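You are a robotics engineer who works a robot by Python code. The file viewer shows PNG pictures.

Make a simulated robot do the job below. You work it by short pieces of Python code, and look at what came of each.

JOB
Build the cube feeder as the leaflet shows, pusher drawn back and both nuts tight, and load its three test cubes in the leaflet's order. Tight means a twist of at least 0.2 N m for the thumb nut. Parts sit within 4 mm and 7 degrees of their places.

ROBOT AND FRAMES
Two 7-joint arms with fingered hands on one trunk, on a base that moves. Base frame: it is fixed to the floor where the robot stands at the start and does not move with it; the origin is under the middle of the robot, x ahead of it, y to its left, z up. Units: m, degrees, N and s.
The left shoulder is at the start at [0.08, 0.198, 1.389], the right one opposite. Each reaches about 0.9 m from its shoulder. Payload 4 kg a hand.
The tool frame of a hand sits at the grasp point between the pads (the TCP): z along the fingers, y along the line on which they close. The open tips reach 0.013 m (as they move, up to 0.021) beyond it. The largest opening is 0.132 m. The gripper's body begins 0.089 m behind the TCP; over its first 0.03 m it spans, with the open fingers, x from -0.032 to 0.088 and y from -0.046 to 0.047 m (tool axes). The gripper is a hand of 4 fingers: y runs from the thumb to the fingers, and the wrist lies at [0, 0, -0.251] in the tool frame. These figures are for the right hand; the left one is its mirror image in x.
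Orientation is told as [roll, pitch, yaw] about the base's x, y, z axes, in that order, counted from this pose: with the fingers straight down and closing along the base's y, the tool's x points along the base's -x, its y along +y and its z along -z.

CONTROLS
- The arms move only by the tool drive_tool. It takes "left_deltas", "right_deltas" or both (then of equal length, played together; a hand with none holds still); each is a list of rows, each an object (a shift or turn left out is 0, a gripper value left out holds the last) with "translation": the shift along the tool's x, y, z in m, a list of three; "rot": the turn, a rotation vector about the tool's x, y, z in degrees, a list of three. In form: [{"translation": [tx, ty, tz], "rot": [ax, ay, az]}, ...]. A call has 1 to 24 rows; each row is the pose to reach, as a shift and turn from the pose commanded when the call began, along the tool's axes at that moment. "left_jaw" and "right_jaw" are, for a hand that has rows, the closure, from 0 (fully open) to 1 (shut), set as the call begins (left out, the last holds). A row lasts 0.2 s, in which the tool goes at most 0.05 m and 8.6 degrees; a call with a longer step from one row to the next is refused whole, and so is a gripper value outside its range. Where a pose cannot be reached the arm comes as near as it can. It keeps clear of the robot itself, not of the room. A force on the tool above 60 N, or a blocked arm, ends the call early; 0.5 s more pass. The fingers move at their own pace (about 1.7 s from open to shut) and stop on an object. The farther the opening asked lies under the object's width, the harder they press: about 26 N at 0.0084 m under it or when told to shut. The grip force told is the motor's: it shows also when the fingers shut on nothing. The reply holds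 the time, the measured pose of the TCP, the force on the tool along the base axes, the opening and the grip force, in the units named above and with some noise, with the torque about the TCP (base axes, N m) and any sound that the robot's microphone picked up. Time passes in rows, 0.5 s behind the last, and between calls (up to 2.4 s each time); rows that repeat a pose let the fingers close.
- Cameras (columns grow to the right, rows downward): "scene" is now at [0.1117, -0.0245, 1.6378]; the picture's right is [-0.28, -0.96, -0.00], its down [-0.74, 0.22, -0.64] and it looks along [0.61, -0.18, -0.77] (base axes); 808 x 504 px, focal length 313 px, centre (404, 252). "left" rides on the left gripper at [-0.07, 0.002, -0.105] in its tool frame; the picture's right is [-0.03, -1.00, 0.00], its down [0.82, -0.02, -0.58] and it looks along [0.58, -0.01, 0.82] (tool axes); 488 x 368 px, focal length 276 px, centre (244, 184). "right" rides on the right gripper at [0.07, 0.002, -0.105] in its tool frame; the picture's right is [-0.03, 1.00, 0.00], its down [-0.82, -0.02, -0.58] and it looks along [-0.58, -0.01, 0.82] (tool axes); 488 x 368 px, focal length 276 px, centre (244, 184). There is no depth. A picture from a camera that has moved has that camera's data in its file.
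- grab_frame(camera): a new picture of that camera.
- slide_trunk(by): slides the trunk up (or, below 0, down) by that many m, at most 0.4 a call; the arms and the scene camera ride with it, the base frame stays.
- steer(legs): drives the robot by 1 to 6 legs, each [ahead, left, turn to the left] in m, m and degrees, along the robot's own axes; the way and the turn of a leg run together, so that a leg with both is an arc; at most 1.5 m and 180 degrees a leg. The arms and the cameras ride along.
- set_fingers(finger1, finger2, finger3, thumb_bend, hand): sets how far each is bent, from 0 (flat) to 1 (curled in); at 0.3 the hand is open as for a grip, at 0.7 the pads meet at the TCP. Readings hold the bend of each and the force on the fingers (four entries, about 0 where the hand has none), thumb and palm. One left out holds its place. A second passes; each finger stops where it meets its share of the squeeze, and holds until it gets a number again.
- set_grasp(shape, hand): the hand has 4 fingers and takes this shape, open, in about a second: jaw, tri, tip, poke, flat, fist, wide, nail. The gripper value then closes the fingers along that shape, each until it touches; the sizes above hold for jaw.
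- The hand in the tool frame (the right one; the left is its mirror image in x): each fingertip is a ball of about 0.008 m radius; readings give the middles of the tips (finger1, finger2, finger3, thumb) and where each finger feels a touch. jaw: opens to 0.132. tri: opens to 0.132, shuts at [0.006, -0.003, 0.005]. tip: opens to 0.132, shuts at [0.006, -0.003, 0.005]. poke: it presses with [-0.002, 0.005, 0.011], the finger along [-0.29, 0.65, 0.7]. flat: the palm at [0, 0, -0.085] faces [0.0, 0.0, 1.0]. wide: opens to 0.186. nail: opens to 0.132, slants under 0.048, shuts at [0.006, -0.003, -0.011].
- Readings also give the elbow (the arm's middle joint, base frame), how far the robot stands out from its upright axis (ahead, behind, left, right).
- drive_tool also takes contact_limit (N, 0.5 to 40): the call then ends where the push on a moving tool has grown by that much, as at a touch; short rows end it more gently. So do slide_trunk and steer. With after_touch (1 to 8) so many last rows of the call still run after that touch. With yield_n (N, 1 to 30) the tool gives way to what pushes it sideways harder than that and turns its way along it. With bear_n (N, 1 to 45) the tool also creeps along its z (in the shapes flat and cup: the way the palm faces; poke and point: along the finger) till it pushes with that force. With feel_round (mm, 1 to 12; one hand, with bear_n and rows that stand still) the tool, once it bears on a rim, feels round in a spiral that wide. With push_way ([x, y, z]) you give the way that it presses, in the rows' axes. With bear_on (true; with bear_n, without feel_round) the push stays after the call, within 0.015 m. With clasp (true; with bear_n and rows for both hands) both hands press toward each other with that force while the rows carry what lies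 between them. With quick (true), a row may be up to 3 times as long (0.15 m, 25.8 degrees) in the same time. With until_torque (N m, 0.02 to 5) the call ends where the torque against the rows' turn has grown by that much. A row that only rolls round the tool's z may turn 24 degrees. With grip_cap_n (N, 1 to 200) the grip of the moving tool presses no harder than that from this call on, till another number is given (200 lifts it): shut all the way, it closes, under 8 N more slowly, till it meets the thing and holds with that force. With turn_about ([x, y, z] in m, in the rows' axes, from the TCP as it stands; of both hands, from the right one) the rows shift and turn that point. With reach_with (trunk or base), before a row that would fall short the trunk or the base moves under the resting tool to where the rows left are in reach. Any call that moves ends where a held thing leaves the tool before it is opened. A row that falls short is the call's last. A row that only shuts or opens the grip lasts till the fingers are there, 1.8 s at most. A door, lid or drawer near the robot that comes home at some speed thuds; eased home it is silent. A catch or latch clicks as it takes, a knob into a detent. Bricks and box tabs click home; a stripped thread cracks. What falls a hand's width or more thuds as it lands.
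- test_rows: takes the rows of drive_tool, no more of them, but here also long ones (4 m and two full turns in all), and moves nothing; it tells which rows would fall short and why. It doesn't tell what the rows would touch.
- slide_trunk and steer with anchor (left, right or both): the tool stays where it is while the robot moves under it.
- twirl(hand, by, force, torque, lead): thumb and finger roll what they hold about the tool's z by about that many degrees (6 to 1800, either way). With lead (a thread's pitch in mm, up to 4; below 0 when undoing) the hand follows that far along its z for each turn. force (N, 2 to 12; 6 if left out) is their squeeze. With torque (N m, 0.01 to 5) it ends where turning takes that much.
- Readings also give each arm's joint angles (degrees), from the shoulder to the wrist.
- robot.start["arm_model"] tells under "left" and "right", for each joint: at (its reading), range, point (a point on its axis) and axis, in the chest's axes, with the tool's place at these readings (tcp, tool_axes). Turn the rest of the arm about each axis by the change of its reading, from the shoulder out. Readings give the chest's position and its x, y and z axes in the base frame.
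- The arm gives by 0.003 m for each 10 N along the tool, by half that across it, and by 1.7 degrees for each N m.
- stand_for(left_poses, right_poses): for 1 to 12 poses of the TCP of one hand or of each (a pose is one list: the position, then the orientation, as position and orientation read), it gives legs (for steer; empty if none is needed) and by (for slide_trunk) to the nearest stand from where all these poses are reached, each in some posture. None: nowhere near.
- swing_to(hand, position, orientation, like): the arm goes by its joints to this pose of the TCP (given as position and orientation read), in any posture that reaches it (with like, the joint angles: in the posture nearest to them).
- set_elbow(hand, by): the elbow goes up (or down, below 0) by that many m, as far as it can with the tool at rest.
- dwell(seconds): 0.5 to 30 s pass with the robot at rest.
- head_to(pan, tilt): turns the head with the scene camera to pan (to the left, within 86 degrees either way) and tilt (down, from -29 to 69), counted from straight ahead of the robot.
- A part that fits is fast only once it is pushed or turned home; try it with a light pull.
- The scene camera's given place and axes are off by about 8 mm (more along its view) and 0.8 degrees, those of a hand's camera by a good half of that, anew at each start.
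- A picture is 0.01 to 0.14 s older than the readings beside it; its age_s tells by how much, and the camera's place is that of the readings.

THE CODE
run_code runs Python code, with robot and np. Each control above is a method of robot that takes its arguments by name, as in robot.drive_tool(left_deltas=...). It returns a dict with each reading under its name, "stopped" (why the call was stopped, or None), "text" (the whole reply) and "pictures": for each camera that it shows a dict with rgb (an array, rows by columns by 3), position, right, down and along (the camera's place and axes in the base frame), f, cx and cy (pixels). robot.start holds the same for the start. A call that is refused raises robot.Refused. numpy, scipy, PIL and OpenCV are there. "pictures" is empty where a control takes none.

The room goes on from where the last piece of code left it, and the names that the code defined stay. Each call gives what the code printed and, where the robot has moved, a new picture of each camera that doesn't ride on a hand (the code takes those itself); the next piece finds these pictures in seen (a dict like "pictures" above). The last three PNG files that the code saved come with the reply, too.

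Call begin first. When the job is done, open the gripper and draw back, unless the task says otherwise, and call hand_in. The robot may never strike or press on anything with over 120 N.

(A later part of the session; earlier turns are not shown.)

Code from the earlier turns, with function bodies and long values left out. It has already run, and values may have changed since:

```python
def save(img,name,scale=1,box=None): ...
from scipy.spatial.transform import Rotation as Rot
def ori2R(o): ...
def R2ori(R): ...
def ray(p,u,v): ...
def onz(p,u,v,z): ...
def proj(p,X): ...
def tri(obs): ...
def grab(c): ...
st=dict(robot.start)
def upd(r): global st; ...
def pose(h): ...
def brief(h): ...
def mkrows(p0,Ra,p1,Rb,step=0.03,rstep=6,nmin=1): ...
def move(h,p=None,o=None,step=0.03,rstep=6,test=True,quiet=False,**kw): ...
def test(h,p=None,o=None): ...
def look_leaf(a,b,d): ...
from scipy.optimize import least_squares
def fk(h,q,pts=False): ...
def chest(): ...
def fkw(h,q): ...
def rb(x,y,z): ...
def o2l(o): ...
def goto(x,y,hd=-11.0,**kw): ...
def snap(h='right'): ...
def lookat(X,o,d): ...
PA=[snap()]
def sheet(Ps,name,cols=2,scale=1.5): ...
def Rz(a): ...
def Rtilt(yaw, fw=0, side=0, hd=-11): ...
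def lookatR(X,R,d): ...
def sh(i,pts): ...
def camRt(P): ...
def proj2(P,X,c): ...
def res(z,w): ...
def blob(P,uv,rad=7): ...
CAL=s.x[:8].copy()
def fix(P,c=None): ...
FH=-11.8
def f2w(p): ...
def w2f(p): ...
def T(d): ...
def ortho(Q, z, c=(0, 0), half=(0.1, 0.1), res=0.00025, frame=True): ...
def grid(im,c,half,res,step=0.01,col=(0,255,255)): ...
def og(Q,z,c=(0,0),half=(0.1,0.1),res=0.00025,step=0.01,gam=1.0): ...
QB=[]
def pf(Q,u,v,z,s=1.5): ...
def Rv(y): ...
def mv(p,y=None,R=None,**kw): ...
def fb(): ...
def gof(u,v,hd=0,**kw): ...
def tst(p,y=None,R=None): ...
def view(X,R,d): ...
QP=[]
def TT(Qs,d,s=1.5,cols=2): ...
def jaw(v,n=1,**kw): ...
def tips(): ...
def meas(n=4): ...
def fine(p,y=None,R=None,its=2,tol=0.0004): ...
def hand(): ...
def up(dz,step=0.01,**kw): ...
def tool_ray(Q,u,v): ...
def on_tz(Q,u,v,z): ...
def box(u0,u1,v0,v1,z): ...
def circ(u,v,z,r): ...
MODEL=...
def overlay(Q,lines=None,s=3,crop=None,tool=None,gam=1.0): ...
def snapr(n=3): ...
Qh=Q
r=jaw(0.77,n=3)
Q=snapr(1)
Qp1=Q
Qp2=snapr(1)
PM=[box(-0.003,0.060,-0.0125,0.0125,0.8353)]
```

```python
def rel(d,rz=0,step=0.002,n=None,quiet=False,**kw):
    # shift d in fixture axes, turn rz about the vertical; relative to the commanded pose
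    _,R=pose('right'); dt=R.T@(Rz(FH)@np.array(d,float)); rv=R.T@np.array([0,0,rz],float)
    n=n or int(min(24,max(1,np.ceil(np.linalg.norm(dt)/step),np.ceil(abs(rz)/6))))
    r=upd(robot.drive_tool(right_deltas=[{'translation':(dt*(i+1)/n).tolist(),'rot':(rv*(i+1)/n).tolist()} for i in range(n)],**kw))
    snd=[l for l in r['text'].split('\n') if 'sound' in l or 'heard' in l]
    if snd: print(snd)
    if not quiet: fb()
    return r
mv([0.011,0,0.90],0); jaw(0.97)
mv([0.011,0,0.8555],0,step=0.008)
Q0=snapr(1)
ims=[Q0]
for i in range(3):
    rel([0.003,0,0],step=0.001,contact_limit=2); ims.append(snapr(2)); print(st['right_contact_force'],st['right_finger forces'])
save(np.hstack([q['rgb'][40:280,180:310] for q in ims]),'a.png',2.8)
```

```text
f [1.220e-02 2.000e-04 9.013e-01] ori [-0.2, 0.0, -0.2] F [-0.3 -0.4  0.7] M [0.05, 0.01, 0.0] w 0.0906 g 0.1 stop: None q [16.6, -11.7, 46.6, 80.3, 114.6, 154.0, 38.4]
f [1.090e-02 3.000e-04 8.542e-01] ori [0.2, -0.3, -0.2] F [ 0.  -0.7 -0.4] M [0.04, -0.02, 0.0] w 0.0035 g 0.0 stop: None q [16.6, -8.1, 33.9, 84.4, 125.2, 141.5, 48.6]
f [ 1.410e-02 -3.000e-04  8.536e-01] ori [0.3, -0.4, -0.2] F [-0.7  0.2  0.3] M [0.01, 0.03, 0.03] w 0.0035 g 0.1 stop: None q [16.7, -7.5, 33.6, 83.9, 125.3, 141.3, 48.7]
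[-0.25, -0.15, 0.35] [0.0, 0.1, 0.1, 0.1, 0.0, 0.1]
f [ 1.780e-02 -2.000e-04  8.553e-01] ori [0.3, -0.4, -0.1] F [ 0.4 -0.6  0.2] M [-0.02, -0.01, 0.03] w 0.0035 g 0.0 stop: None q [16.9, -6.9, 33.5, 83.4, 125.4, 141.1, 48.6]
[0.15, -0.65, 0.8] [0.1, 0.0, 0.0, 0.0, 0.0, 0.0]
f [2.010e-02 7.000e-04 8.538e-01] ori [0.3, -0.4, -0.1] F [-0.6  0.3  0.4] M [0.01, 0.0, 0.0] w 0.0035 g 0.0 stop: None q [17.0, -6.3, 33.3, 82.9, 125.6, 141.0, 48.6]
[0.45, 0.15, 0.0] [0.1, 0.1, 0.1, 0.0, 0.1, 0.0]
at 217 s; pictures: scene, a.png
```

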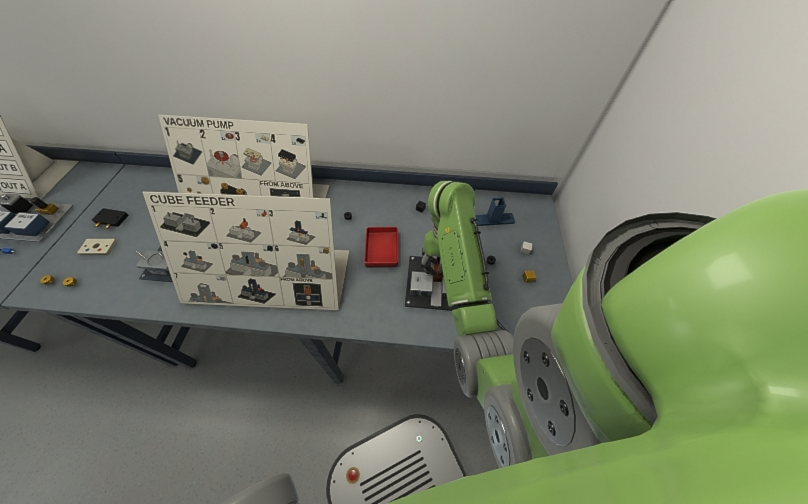

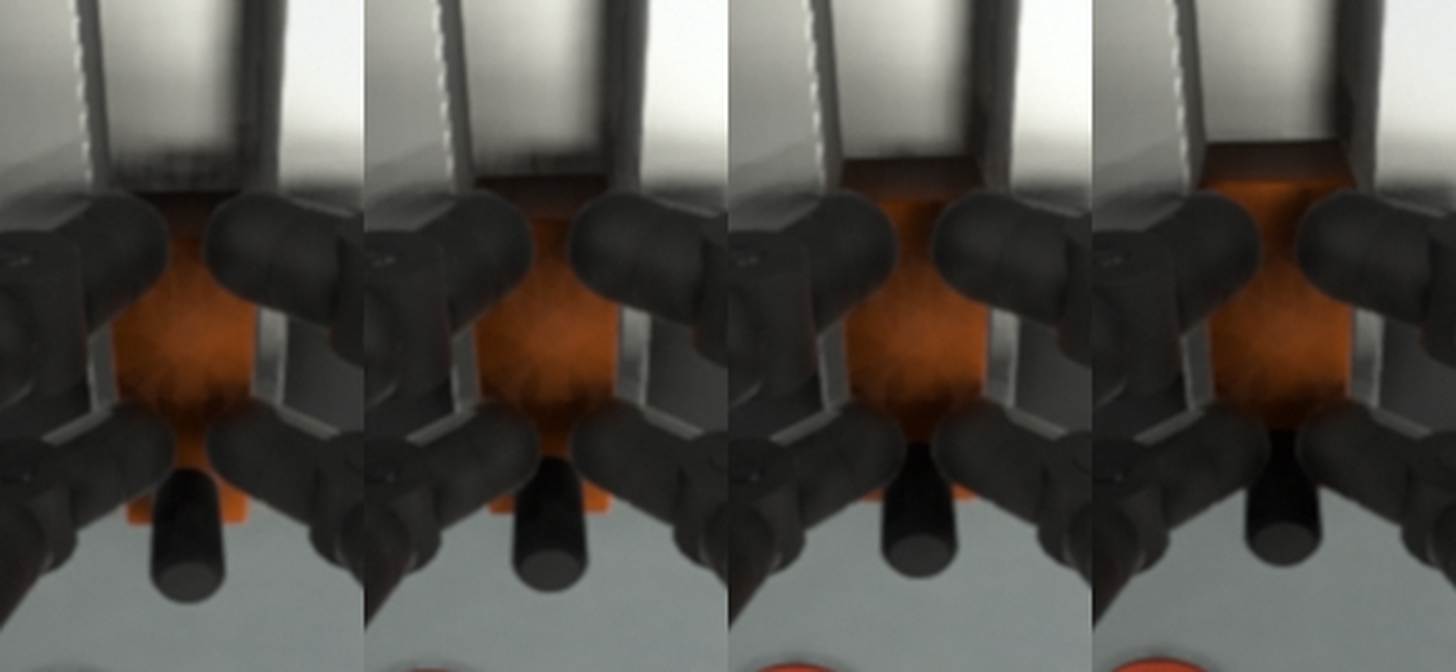

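```python
ims=[ims[-1]]
for i in range(3):
    rel([0.0015,0,0],step=0.0005,contact_limit=2); ims.append(snapr(2)); print(st['right_contact_force'],st['right_finger forces'])
save(np.hstack([q['rgb'][20:260,180:310] for q in ims]),'a.png',2.8)
```

```text
f [2.220e-02 2.000e-04 8.559e-01] ori [0.3, -0.4, -0.1] F [-0.1  0.5  0.8] M [0.0, 0.0, 0.0] w 0.0037 g 0.0 stop: None q [17.0, -6.0, 33.2, 82.7, 125.6, 140.9, 48.7]
[-0.75, -0.05, -0.1] [0.0, 0.0, 0.2, 0.1, 0.1, 0.1]
f [2.350e-02 3.000e-04 8.533e-01] ori [0.3, -0.4, -0.1] F [-0.4  0.2 -0.5] M [-0.05, -0.02, -0.02] w 0.0036 g 0.1 stop: None q [17.1, -5.7, 33.0, 82.4, 125.8, 140.7, 48.8]
[-1.05, -0.4, 0.1] [0.0, 0.6, 0.9, 0.0, 0.0, 0.0]
f [2.480e-02 8.000e-04 8.554e-01] ori [0.3, -0.4, -0.2] F [-1.4 -0.1  0.8] M [-0.02, 0.0, 0.01] w 0.0036 g 0.0 stop: stopped in row 4 (right hand): the force on the tool changed by as much as was asked; the commanded pose now lies on the row's line, as far along as the tool got q [17.1, -5.4, 33.0, 82.2, 125.7, 140.7, 48.8]
[-0.4, -0.05, 0.5] [0.0, 1.1, 1.3, 0.0, 0.2, 0.1]
at 224 s; pictures: scene, a.png
```

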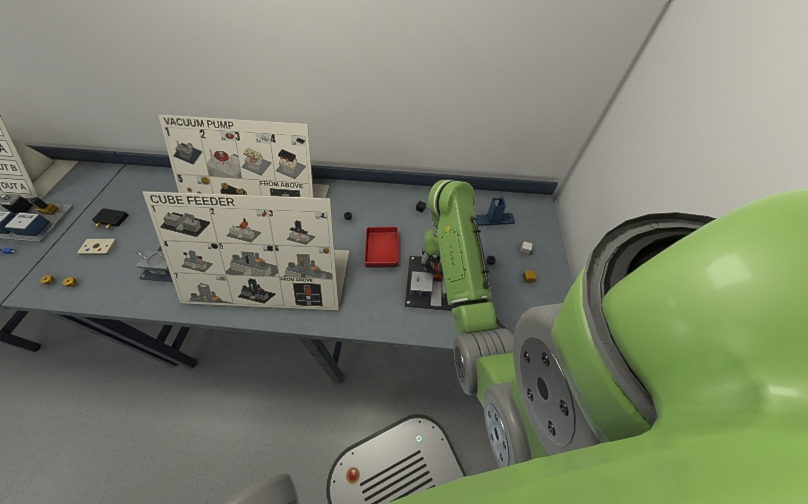

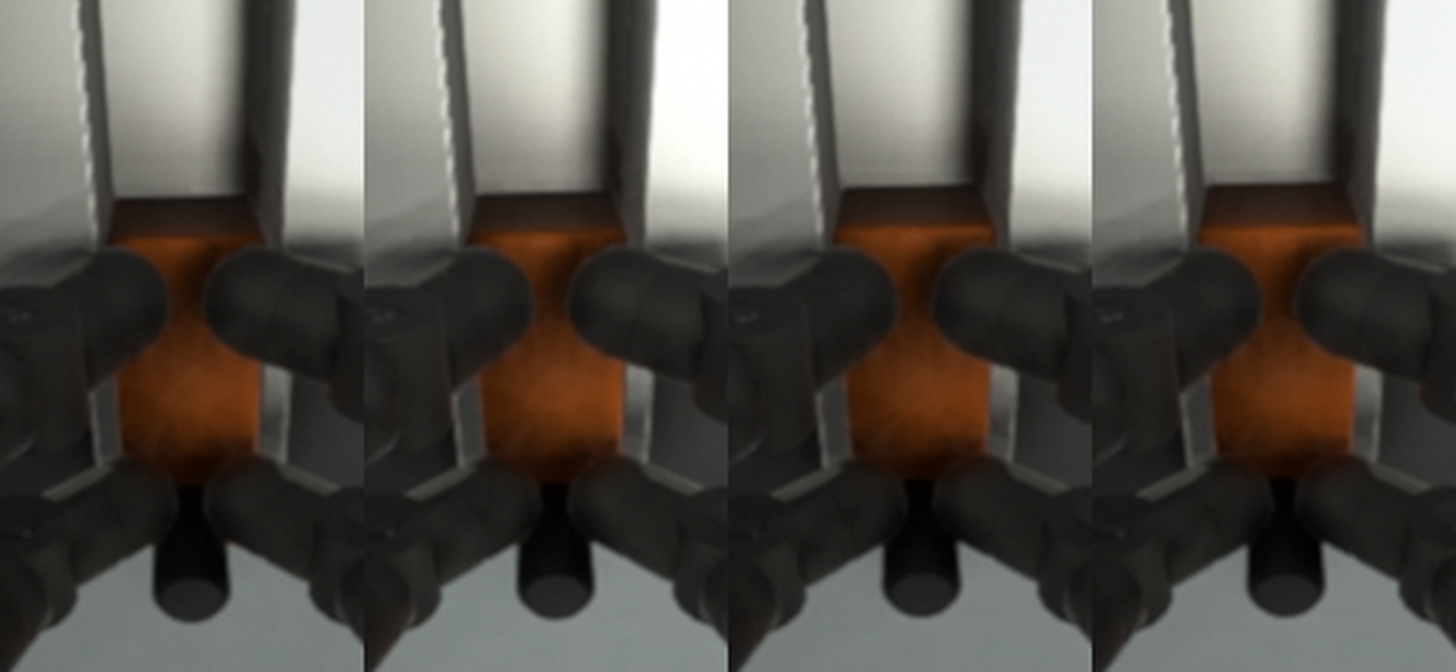

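```python
rel([-0.008,0,0],step=0.002); up(0.05,0.015); jaw(0.0)
mv([0.045,-0.04,0.91],90); Qp2=snapr(1)
save(overlay(Qp2,MODEL+PM,s=5,gam=0.8,crop=(150,100,400,260)),'b.png')
mv([0.02,-0.10,0.98],20)
gof(-0.42,0.04,30); fb()
QM=[]
for y in (0,-45,50):
    Q=view([0.25,-0.17,0.83],Rv(y),0.30)
    if Q: QM.append(Q)
sheet(QM,'a.png')
```

```text
f [0.0173 0.0009 0.8537] ori [0.3, -0.4, -0.1] F [-0.8 -0.7 -0.2] M [0.01, 0.0, 0.0] w 0.004 g 0.0 stop: None q [16.9, -7.1, 33.5, 83.6, 125.4, 141.2, 48.5]
f [1.470e-02 5.000e-04 9.052e-01] ori [0.3, -0.4, -0.1] F [0.3 1.1 0.2] M [0.02, 0.01, 0.01] w 0.004 g 0.0 stop: None q [16.7, -11.2, 46.5, 80.6, 114.1, 155.0, 37.5]
f [ 0.0462 -0.0408  0.9086] ori [0.1, 0.1, 90.0] F [-0.1  0.8 -1. ] M [-0.03, 0.0, -0.02] w 0.1317 g 0.1 stop: None q [23.3, -13.6, 61.9, 60.3, 126.3, 139.7, -47.1]
f [ 0.0198 -0.0997  0.9796] ori [0.1, 0.1, 20.1] F [ 0.9 -0.1  0.5] M [-0.01, 0.02, 0.0] w 0.1317 g 0.1 stop: None q [31.8, -22.2, 75.2, 64.3, 108.6, 161.1, -3.4]
base [0.2348, -0.0664, 18.7] None [0.2375, -0.0685, 1.3507]
base f [-0.419  0.047  0.   ]
f [ 0.1328 -0.0966  0.979 ] ori [0.2, 0.2, 20.1] F [ 0.1  0.5 -0.5] M [-0.01, 0.0, -0.02] w 0.1317 g 0.1 stop: None q [31.8, -22.0, 75.1, 64.2, 108.6, 161.1, -3.3]
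view from [ 0.146 -0.169  0.971]
f [ 0.1436 -0.1681  0.972 ] ori [0.0, -0.3, 0.1] F [-0.4  0.   0. ] M [-0.01, 0.0, 0.01] w 0.1317 g 0.0 stop: None q [41.9, -13.9, 66.2, 65.3, 108.7, 161.0, 6.8]
view from [ 0.177 -0.096  0.971]
f [ 0.177  -0.0951  0.9708] ori [-0.3, 0.1, -45.0] F [-0.  -0.9 -1.2] M [0.0, 0.01, -0.01] w 0.1317 g 0.1 stop: None q [31.3, -4.5, 57.2, 65.5, 104.6, 165.0, 58.6]
view from [ 0.182 -0.249  0.971]
f [ 0.1827 -0.2496  0.9699] ori [0.0, -0.3, 50.0] F [ 0.6  0.4 -0.8] M [0.0, -0.03, 0.01] w 0.1317 g 0.2 stop: None q [51.0, -2.1, 69.5, 42.6, 125.2, 141.8, -36.1]
at 250 s; pictures: scene, b.png, a.png
```

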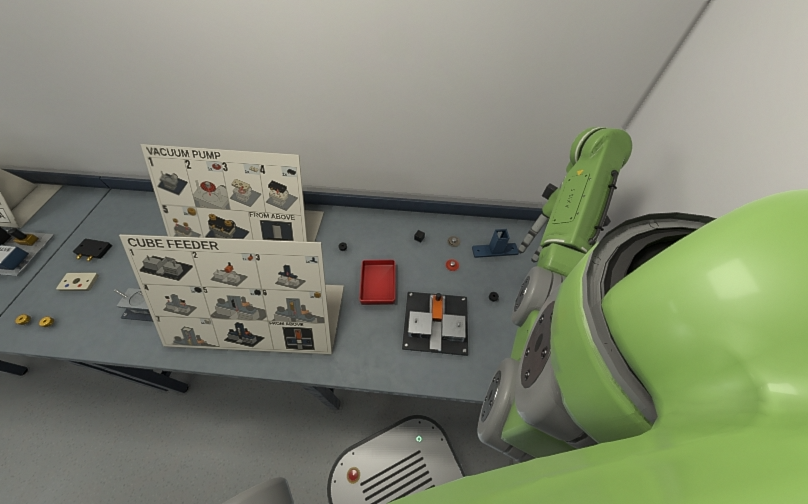

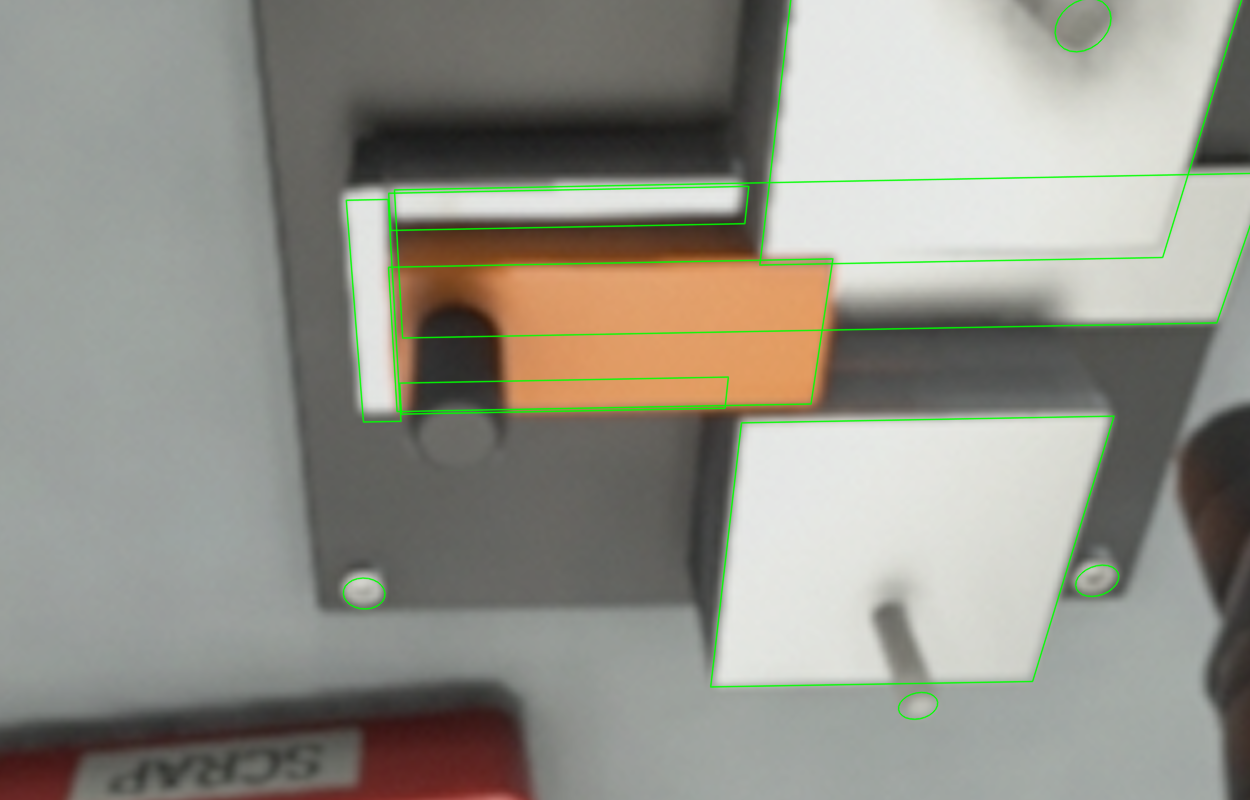

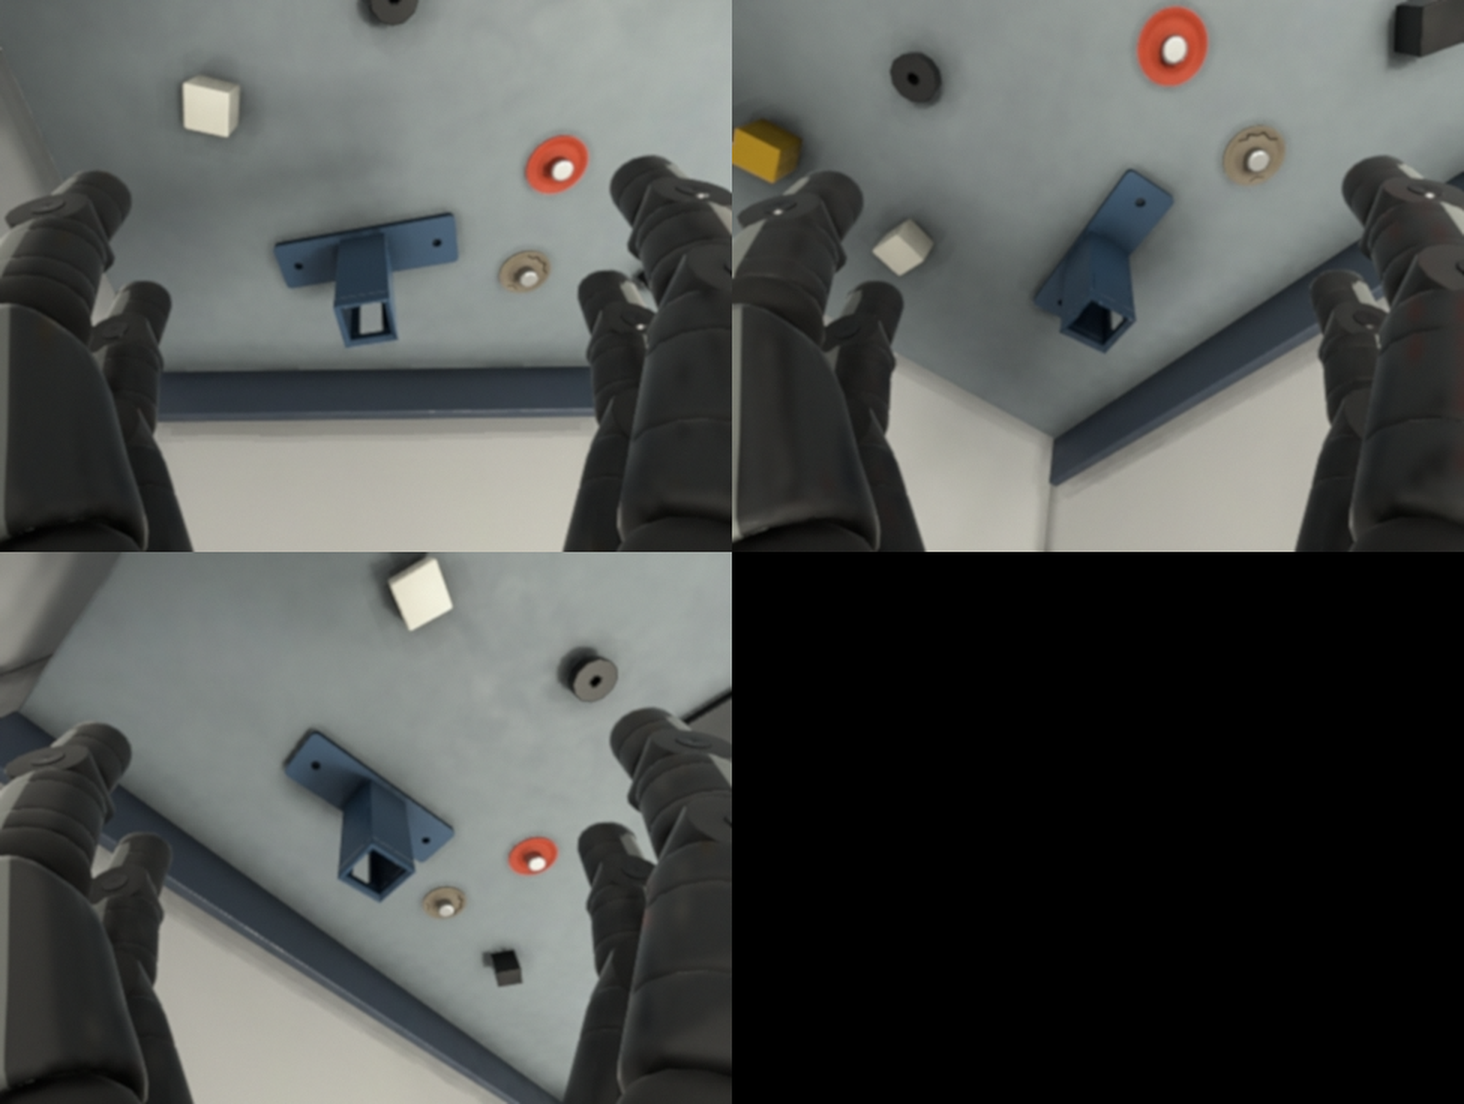

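```python
print('hole R',TT(QM,{0:(299,266),1:(1060,302),2:(316,765)}))
print('hole L',TT(QM,{0:(437,242),1:(1140,202),2:(426,840)}))
print('top near-right',TT(QM,{0:(334,304),1:(1061,330),2:(368,842)}))
print('top near-left',TT(QM,{0:(392,296),1:(1093,292),2:(415,869)}))
print('top far-left',TT(QM,{0:(397,339),1:(1135,317),2:(381,900)}))
print('top far-right',TT(QM,{0:(344,347),1:(1105,352),2:(338,876)}))
print('nut2',TT(QM,{1:(913,78),2:(595,681)}))
print('corner of table',TT(QM,{1:(1054,439),2:(16,711)}))
c=(0.25,-0.17);hf=(0.05,0.08)
save(np.vstack([np.hstack([og(Q,z,c,hf,res=0.00033,gam=0.6) for Q in QM]) for z in (0.806,0.874)]),'a.png')
```

```text
hole R (array([ 0.2522, -0.2231,  0.8105]), 1.1)
hole L (array([ 0.2342, -0.1193,  0.8095]), 0.7)
top near-right (array([ 0.2324, -0.1909,  0.8826]), 0.3)
top near-left (array([ 0.226 , -0.1565,  0.8825]), 0.9)
top far-left (array([ 0.2564, -0.1523,  0.8852]), 1.9)
top far-right (array([ 0.263 , -0.185 ,  0.8854]), 1.4)
nut2 (array([ 0.0833, -0.154 ,  0.8158]), 0.4)
corner of table (array([ 0.3771, -0.3802,  0.8017]), 0.4)
at 250 s; pictures: a.png
```

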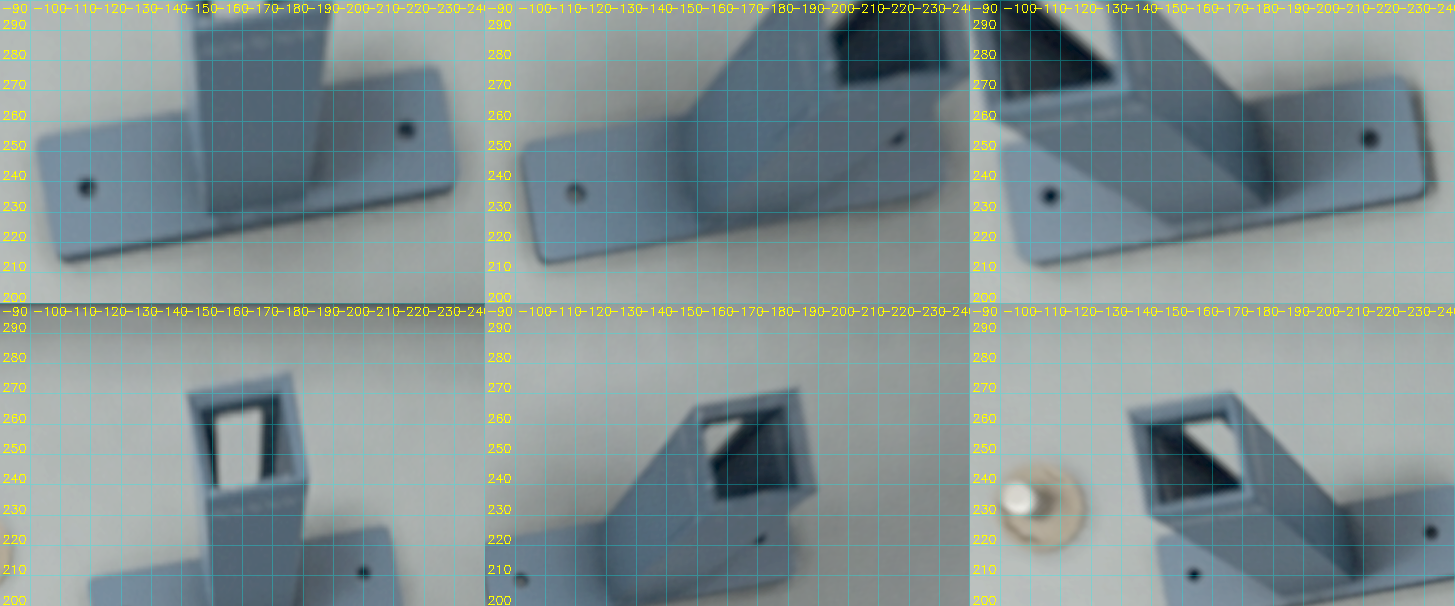

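```python
MC=np.array([0.2437,-0.1712]); MY=9.9
jaw(0.5)
mv([*MC,0.95],MY); mv([*MC,0.915],MY)
Q=snapr(1); QM.append(Q)
def magmodel(c,yaw,z0=0.800,R=None):
    L=[box(-0.02,0.02,-0.067,0.067,0.008),circ(0,0.054,0.008,0.0035),circ(0,-0.054,0.008,0.0035),box(-0.0168,0.0168,-0.0168,0.0168,0.083),box(-0.0135,0.0135,-0.0135,0.0135,0.083)]
    R=Rz(yaw) if R is None else R
    return [[R@np.array(p)+np.array([c[0],c[1],z0]) for p in l] for l in L]
save(overlay(Q,magmodel(MC,MY),s=4,gam=0.6,crop=(80,20,420,290)),'a.png')
```

```text
f [ 0.2423 -0.1718  0.9488] ori [-0.1, 0.3, 9.8] F [ 0.8 -0.  -0.6] M [-0.02, 0.02, -0.03] w 0.0655 g 0.1 stop: None q [39.8, 12.8, 47.8, 48.1, 125.9, 139.9, 16.5]
f [ 0.2439 -0.1719  0.9145] ori [-0.2, -0.1, 9.9] F [-0.5 -0.4 -0.2] M [0.03, 0.02, -0.01] w 0.0655 g 0.0 stop: None q [39.9, 13.7, 41.3, 50.2, 131.1, 132.8, 21.5]
at 255 s; pictures: scene, a.png
```

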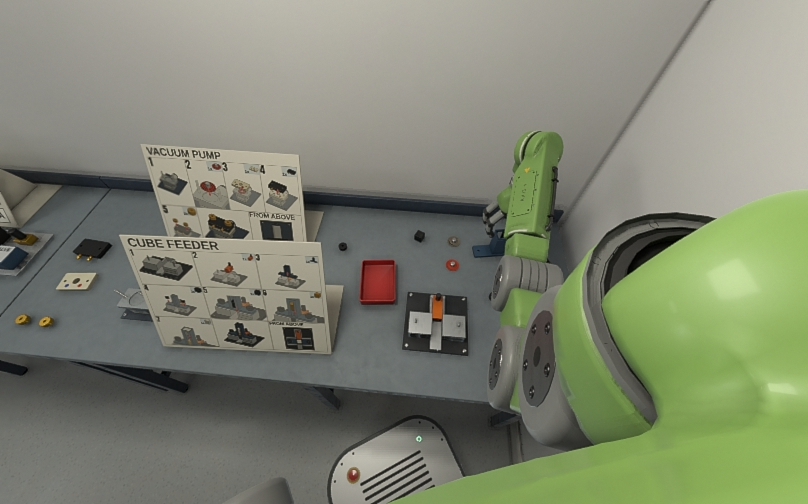

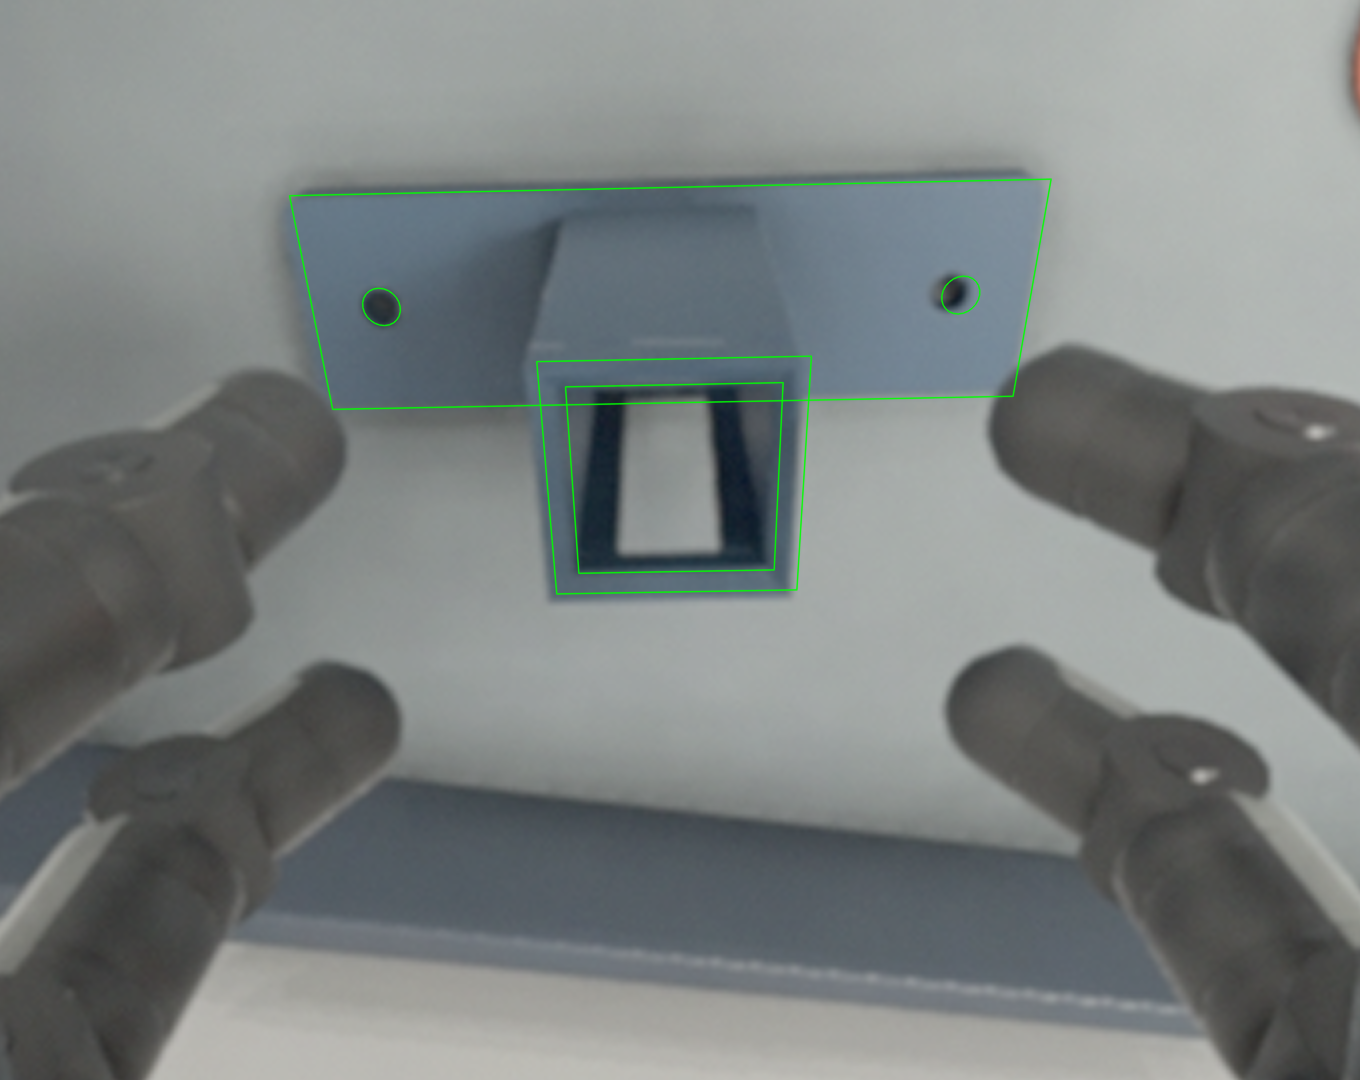

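```python
MC=MC+np.array([0.0003,-0.0007])
mv([*MC,0.871],MY,step=0.008)
Q0=snapr(1)
jaw(0.68); r=jaw(1.0,n=3,grip_cap_n=10); hand(); fb()
Qg=snapr(1)
up(0.004,0.002); hand()
Qa=snapr(1); upd(robot.dwell(seconds=10)); hand(); Qb=snapr(4); fb()
ims=[(255*(q['rgb'][60:300,120:380]/255.)**0.6) for q in (Q0,Qg,Qa,Qb)]
save(np.vstack([np.hstack(ims[:2]),np.hstack(ims[2:])]),'a.png',2.5)
```

```text
f [ 0.2438 -0.1724  0.8696] ori [-0.2, -0.1, 9.9] F [-0.1 -0.8 -0.1] M [-0.01, -0.01, 0.01] w 0.0655 g 0.1 stop: None q [39.9, 15.1, 33.9, 50.7, 137.0, 123.5, 27.4]
w 0.0219 g 7.6 ff [3.3, 1.5, 3.6, 0.0, 1.4, 0.0] tips [[17.5, 13.9, 3.6], [-18.1, 11.7, 3.0], [-17.6, -15.4, 3.1], [17.0, -15.0, 3.0]] touch [[0.0145, 0.0089, 0.0028], [-0.0173, 0.0057, 0.0027], [-0.0142, -0.01, 0.0036], [0.0139, -0.0101, 0.0027]]
f [ 0.2437 -0.1724  0.8696] ori [-0.2, -0.1, 9.9] F [-0.2  0.8 -0.5] M [0.0, 0.0, 0.01] w 0.0219 g 7.6 stop: None q [39.9, 15.1, 33.9, 50.7, 137.0, 123.6, 27.4]
f [ 0.243  -0.1708  0.8731] ori [-0.2, -0.2, 9.9] F [-1.   0.4 -0.1] M [0.01, -0.02, 0.01] w 0.0218 g 6.8 stop: None q [39.9, 14.8, 34.5, 50.9, 136.6, 124.3, 26.9]
w 0.0218 g 6.8 ff [3.7, 1.8, 4.2, 0.0, 1.9, 0.0] tips [[19.0, 13.3, 2.9], [-18.1, 11.7, 3.0], [-17.6, -15.4, 3.1], [17.4, -13.6, 3.2]] touch [[0.014, 0.0096, 0.003], [-0.0173, 0.006, 0.0029], [-0.0144, -0.0092, 0.0034], [0.0137, -0.0096, 0.003]]
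w 0.0208 g 6.9 ff [3.4, 1.9, 4.6, 0.1, 2.4, 0.1] tips [[19.0, 13.3, 2.9], [-18.1, 11.7, 3.0], [-17.6, -15.4, 3.1], [17.4, -13.6, 3.2]] touch [[0.0136, 0.0092, 0.0028], [-0.0173, 0.0066, 0.0033], [-0.0139, -0.0099, 0.003], [0.0143, -0.0098, 0.0031]]
f [ 0.2431 -0.1709  0.873 ] ori [-0.2, -0.1, 9.9] F [-0.3 -0.2 -1. ] M [0.018, -0.002, -0.005] w 0.0212 g 6.6 stop: None q [39.9, 14.9, 34.5, 50.8, 136.6, 124.3, 26.9]
at 274 s; pictures: scene, a.png
```

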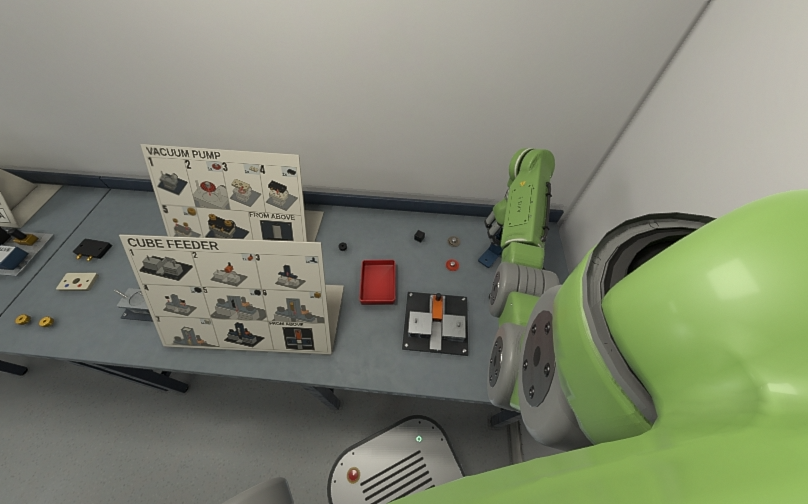

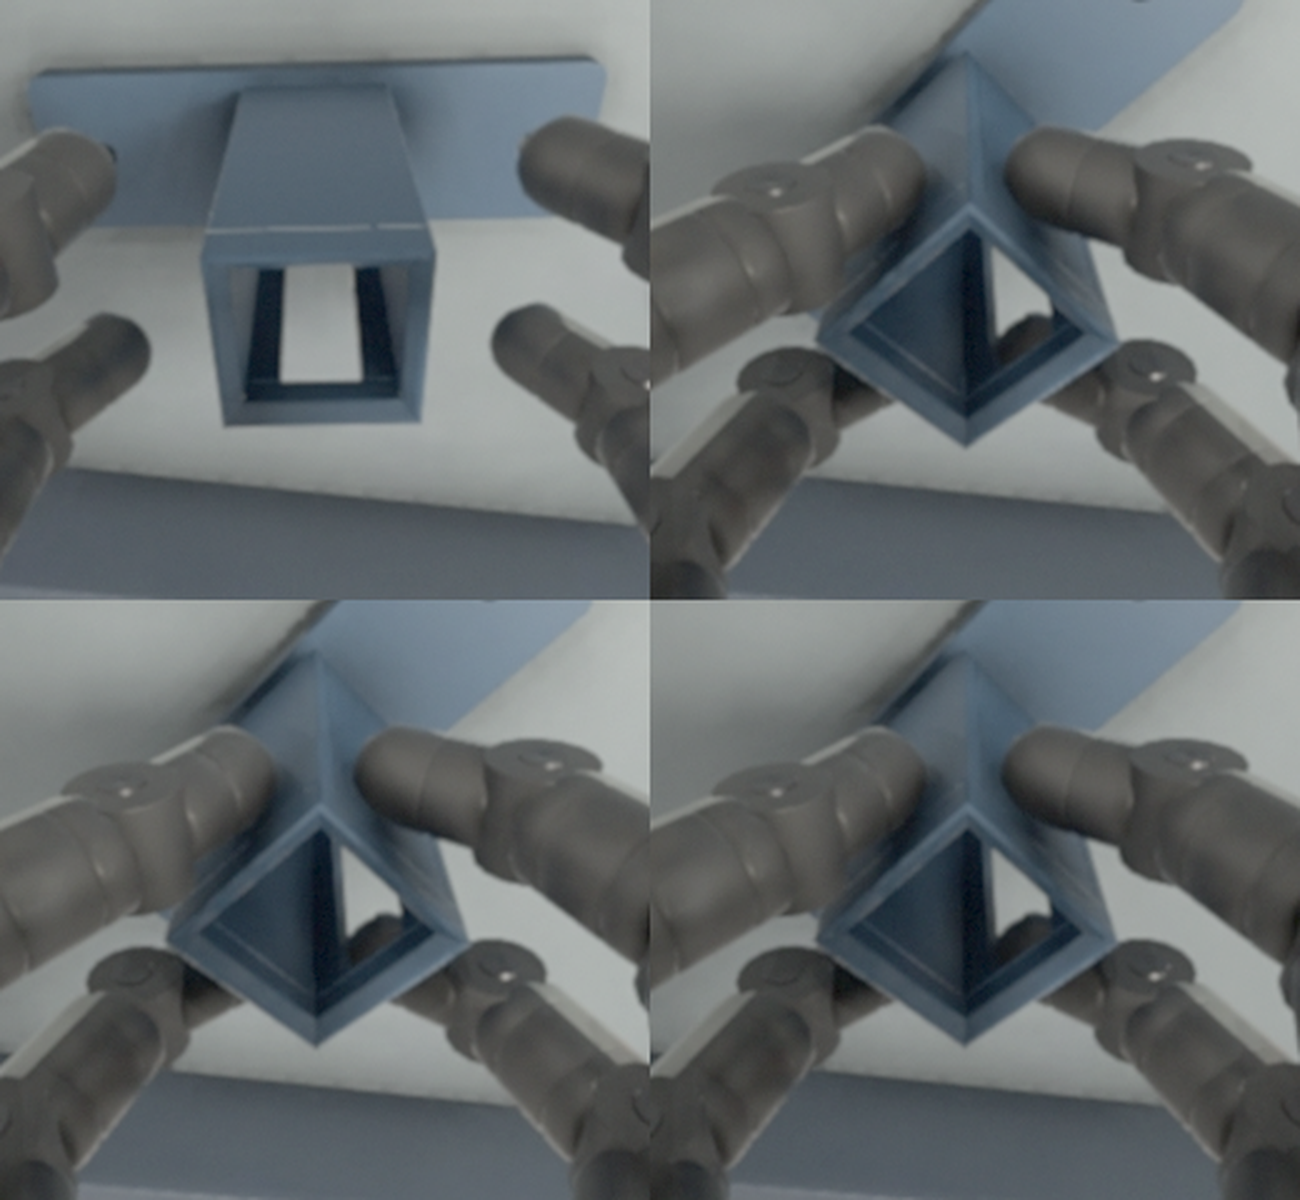

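```python
up(0.072,0.006); hand()
Q=snapr(1); Qm=Q
save(overlay(Q,[],s=4,gam=0.6,crop=(80,0,440,290)),'a.png')
```

```text
f [ 0.2448 -0.1727  0.9476] ori [0.0, -0.2, 9.7] F [ 0.7 -0.2 -1.1] M [-0.01, -0.02, -0.01] w 0.02 g 9.7 stop: None q [40.0, 13.1, 46.4, 49.5, 126.3, 139.6, 16.6]
w 0.02 g 9.7 ff [5.6, 4.4, 7.4, 0.0, 4.1, 0.0] tips [[19.0, 13.3, 2.9], [-18.3, 10.3, 2.9], [-17.6, -13.7, 3.1], [19.3, -13.1, 3.3]] touch [[0.0148, 0.0082, 0.0031], [-0.0166, 0.0049, 0.0038], [-0.0138, -0.0101, 0.0023], [0.0143, -0.0089, 0.0027]]
at 277 s; pictures: scene, a.png
```

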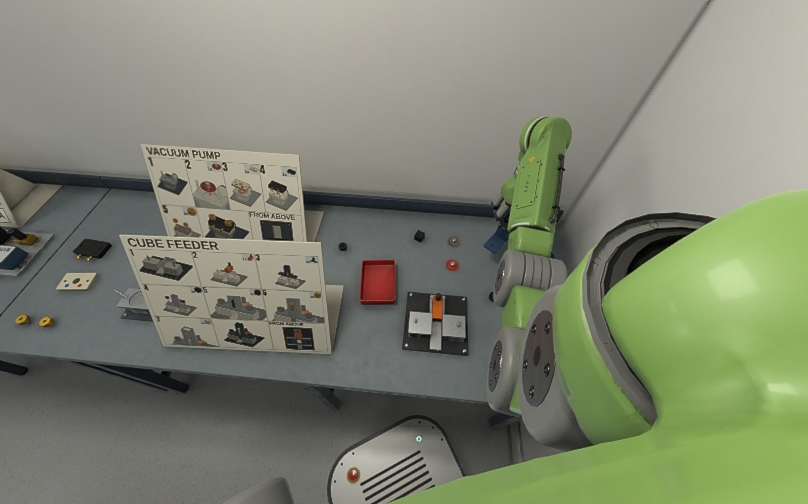

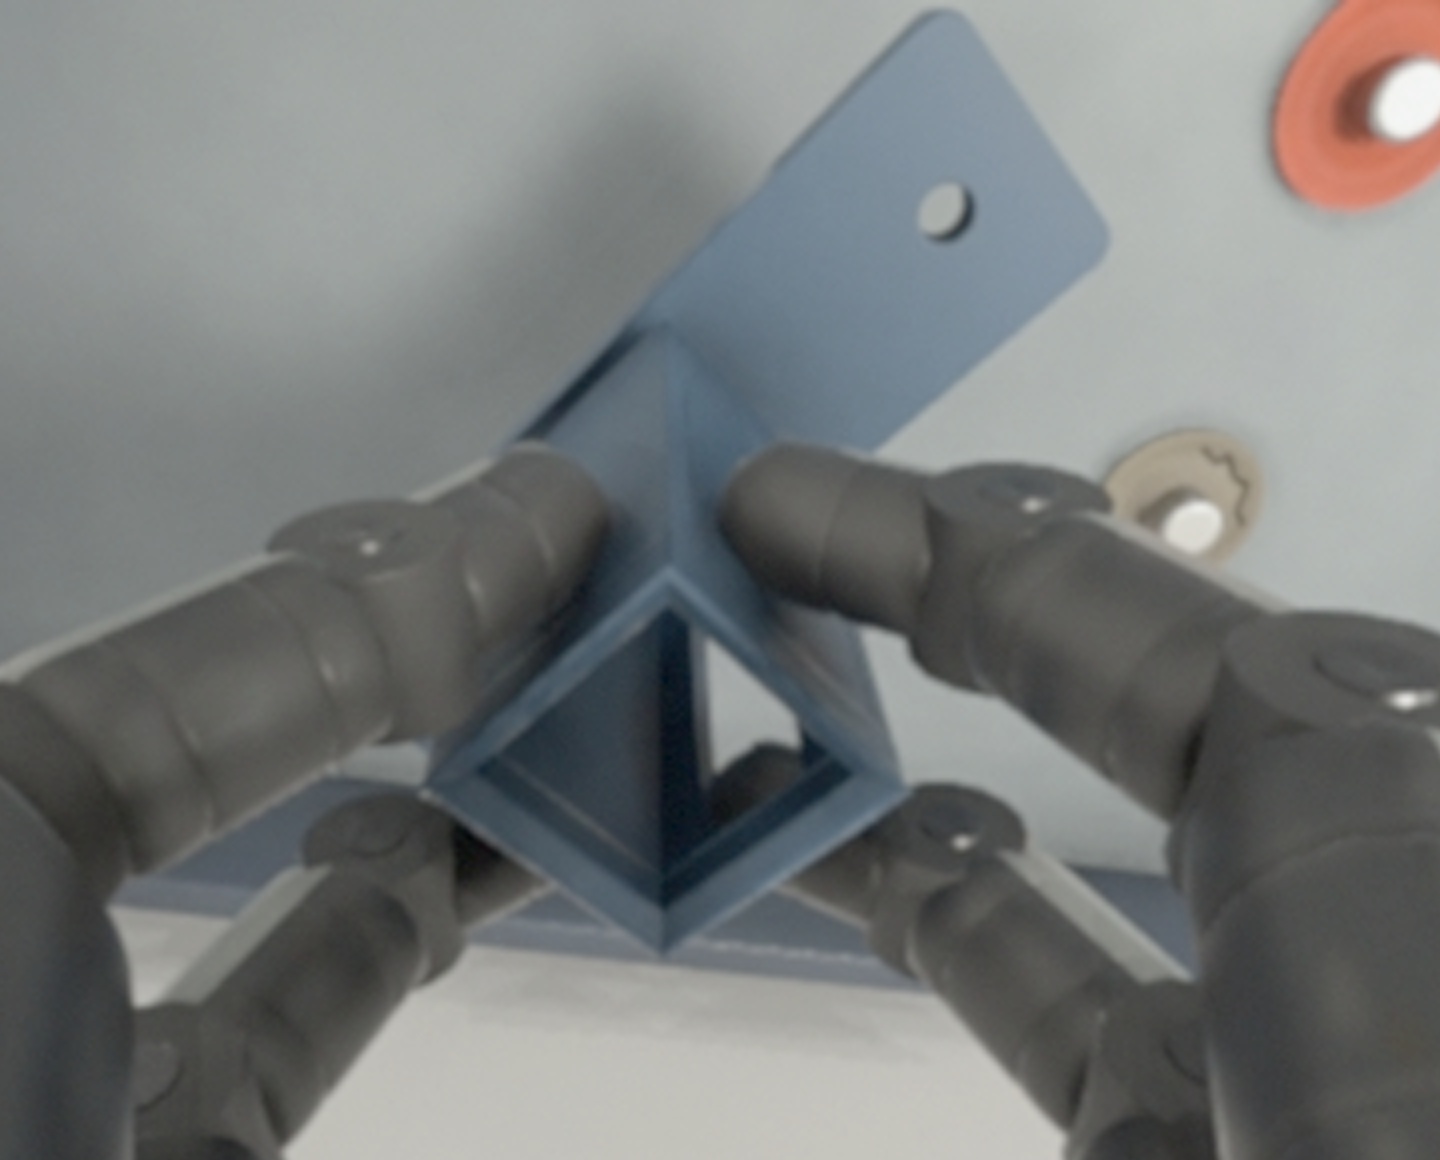

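```python
allP=PA+[q['raw'] for q in QB+QP+QM+[Qg,Qa,Qb,Qh,Qp1,Qp2,Qm,Q0]]
ts=[];Rs=[]
for P in allP:
    Rc,t=camRt(P); ts.append(P['R'].T@(t-P['tcp'])); Rs.append(P['R'].T@Rc)
tn=np.mean(ts,0); Rn=Rot.from_matrix(np.array(Rs)).mean().as_matrix(); print(tn,np.std(ts,0),len(ts))
MT=tn+Rn@CAL[:3]; MR=Rn@Rot.from_rotvec(CAL[3:6]).as_matrix(); print(MT,MR)
def pt(X):   # tool-frame point -> pixel
    x=MR.T@(np.array(X)-MT); return np.array([244+276*x[0]/x[2],184+276*x[1]/x[2]])
def px(p,s=4,o=(80,0)): return np.array(p)/s+o
def linedist(p,A,B):
    d=(B-A)/np.linalg.norm(B-A); return d[0]*(p-A)[1]-d[1]*(p-A)[0]
# magazine frame in tool frame: z up = -tool z
RM0=np.diag([-1.,1,-1])@Rz(45)
def magres(z,pk):
    R=Rot.from_rotvec(z[3:6]).as_matrix()@RM0; a,H,b,L=z[6:10]
    f=lambda p: pt(R@np.array(p)+z[:3])
    r=[]
    for p,u in zip([(-a,a,H),(a,a,H),(a,-a,H),(-a,-a,H)],pk['top']): r+=list((f(p)-px(u))/0.5)
    r+=list((f((-a,a,0.008))-px(pk['base']))/1.0)
    r+=list((f((0,0.054,0.008))-px(pk['hole']))/0.3)
    for u in pk['e1']: r.append(linedist(px(u),f((-b,-L,0.008)),f((-b,L,0.008)))/0.4)
    for u in pk['e2']: r.append(linedist(px(u),f((b,-L,0.008)),f((b,L,0.008)))/0.4)
    for u in pk['e3']: r.append(linedist(px(u),f((-b,L,0.008)),f((b,L,0.008)))/0.4)
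    r+=[(a-0.0175)/0.001,(H-0.083)/0.0015,(b-0.02)/0.0007,(L-0.067)/0.001,(z[2]-0.0697)/0.0007]
    return np.array(r)
pk=dict(top=[(669,567),(908,788),(665,955),(423,792)],base=(666,322),hole=(946,212),e1=[(905,34),(780,167),(640,309),(520,437)],e2=[(1095,268),(875,450)],e3=[(975,24),(1103,215)])
s=least_squares(magres,[0,0,0.07,0,0,0,0.0175,0.083,0.02,0.067],args=(pk,)); zM=s.x
print(np.round(zM[:3]*1000,2),np.round(np.degrees(zM[3:6]),2),np.round(zM[6:]*1000,2)); print(np.round(s.fun,1))
sd=np.sqrt(np.diag(np.linalg.inv(s.jac.T@s.jac))); print(np.round(sd[:3]*1000,2),np.round(np.degrees(sd[3:6]),2))
```

```text
[ 0.07013651  0.00187407 -0.10593431] [0.00062734 0.00100545 0.00082429] 26
[ 0.06693678 -0.00112405 -0.09969409] [[-0.01977409 -0.81526637 -0.57874842]
 [ 0.99980361 -0.01688615 -0.01037325]
 [-0.00131587 -0.57883988  0.81544017]]
[ 0.69 -1.75 69.61] [0.31 0.82 1.36] [17.04 83.21 19.95 68.87]
[ 0.1  1.4  0.8 -0.1 -0.3  0.5 -0.2 -1.9 -1.4 -0.6  0.3 -0.  -0.8  0.7
 -0.7  0.9  1.4 -1.5 -1.2  0.9 -0.5  0.1 -0.1  1.9 -0.1]
[0.19 0.21 0.62] [0.16 0.48 0.17]
at 277 s; pictures: none, as the robot has not moved
```

```python
def mag_tool(c,yaw=180,z=zM):
    RMt=Rot.from_rotvec(z[3:6]).as_matrix()@RM0
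    Rt=Rz(FH+yaw)@RMt.T
    return w2f(f2w(c)-Rt@z[:3]),Rt
pT,RT=mag_tool([-0.020,0,0.878]); print(pT,R2ori(RT))
mv([0.17,-0.08,0.948],70,step=0.012,rstep=5)
mv([0.11,0.0,0.948],R=RT,step=0.012,rstep=5); hand()
gof(-0.53,0.04,30); fb()
mv(pT,R=RT,step=0.008); hand()
Q=snapr(1)
def magtoollines(z):
    R=Rot.from_rotvec(z[3:6]).as_matrix()@RM0; a,H,b,L=z[6:10]
    Ls=[box(-b,b,-L,L,0.008),circ(0,0.054,0.008,0.004),circ(0,-0.054,0.008,0.004),circ(0,0.054,0,0.004),box(-a,a,-a,a,H)]
    return [[R@np.array(p)+z[:3] for p in l] for l in Ls]
save(overlay(Q,MODEL,s=3,gam=0.7,tool=magtoollines(zM)),'a.png')
```

```text
[-0.02073012 -0.00121338  0.94762302] [  0.30305149  -0.82523765 124.55797931]
f [ 0.1686 -0.0792  0.9473] ori [0.0, 0.0, 70.1] F [-0.3  0.9 -2.2] M [-0.05, -0.02, 0.05] w 0.02 g 10.2 stop: None q [29.1, -13.5, 70.2, 53.7, 123.7, 143.1, -35.4]
f [ 1.099e-01 -8.000e-04  9.473e-01] ori [0.2, -1.2, 136.5] F [ 0.9 -1.  -0.3] M [-0.01, -0.03, -0.01] w 0.02 g 9.7 stop: None q [17.3, -30.6, 85.8, 52.6, 127.3, 139.4, -87.1]
w 0.02 g 9.7 ff [6.6, 4.5, 8.6, 0.0, 4.0, 0.0] tips [[19.0, 13.3, 2.9], [-17.9, 11.6, 2.4], [-17.6, -13.7, 3.1], [19.3, -13.1, 3.3]] touch [[0.0149, 0.0081, 0.003], [-0.0168, 0.0061, 0.0014], [-0.0144, -0.0097, 0.0034], [0.0135, -0.0108, 0.003]]
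base [0.1216, -0.0526, 18.3] None [0.121, -0.0522, 1.3519]
base f [-0.532  0.038  0.   ]
f [-0.0033 -0.0083  0.9502] ori [0.1, -0.9, 136.6] F [-0.8  0.3 -1.1] M [0.0, 0.02, 0.0] w 0.0194 g 10.3 stop: None q [17.4, -30.8, 85.7, 52.8, 127.4, 139.3, -87.1]
f [-0.0188 -0.0013  0.9451] ori [0.2, -0.9, 136.6] F [ 0.6  0.6 -0.6] M [0.01, -0.05, -0.03] w 0.0194 g 10.0 stop: None q [15.7, -35.1, 86.4, 56.6, 127.3, 139.4, -85.4]
w 0.0194 g 10.0 ff [6.5, 4.3, 8.7, 0.0, 4.0, 0.0] tips [[17.2, 13.1, 3.1], [-17.9, 11.6, 2.4], [-17.6, -13.7, 3.1], [17.9, -13.4, 3.4]] touch [[0.0153, 0.0085, 0.0025], [-0.0172, 0.0058, 0.002], [-0.0148, -0.0098, 0.0034], [0.0137, -0.0102, 0.0038]]
at 288 s; pictures: scene, a.png
```

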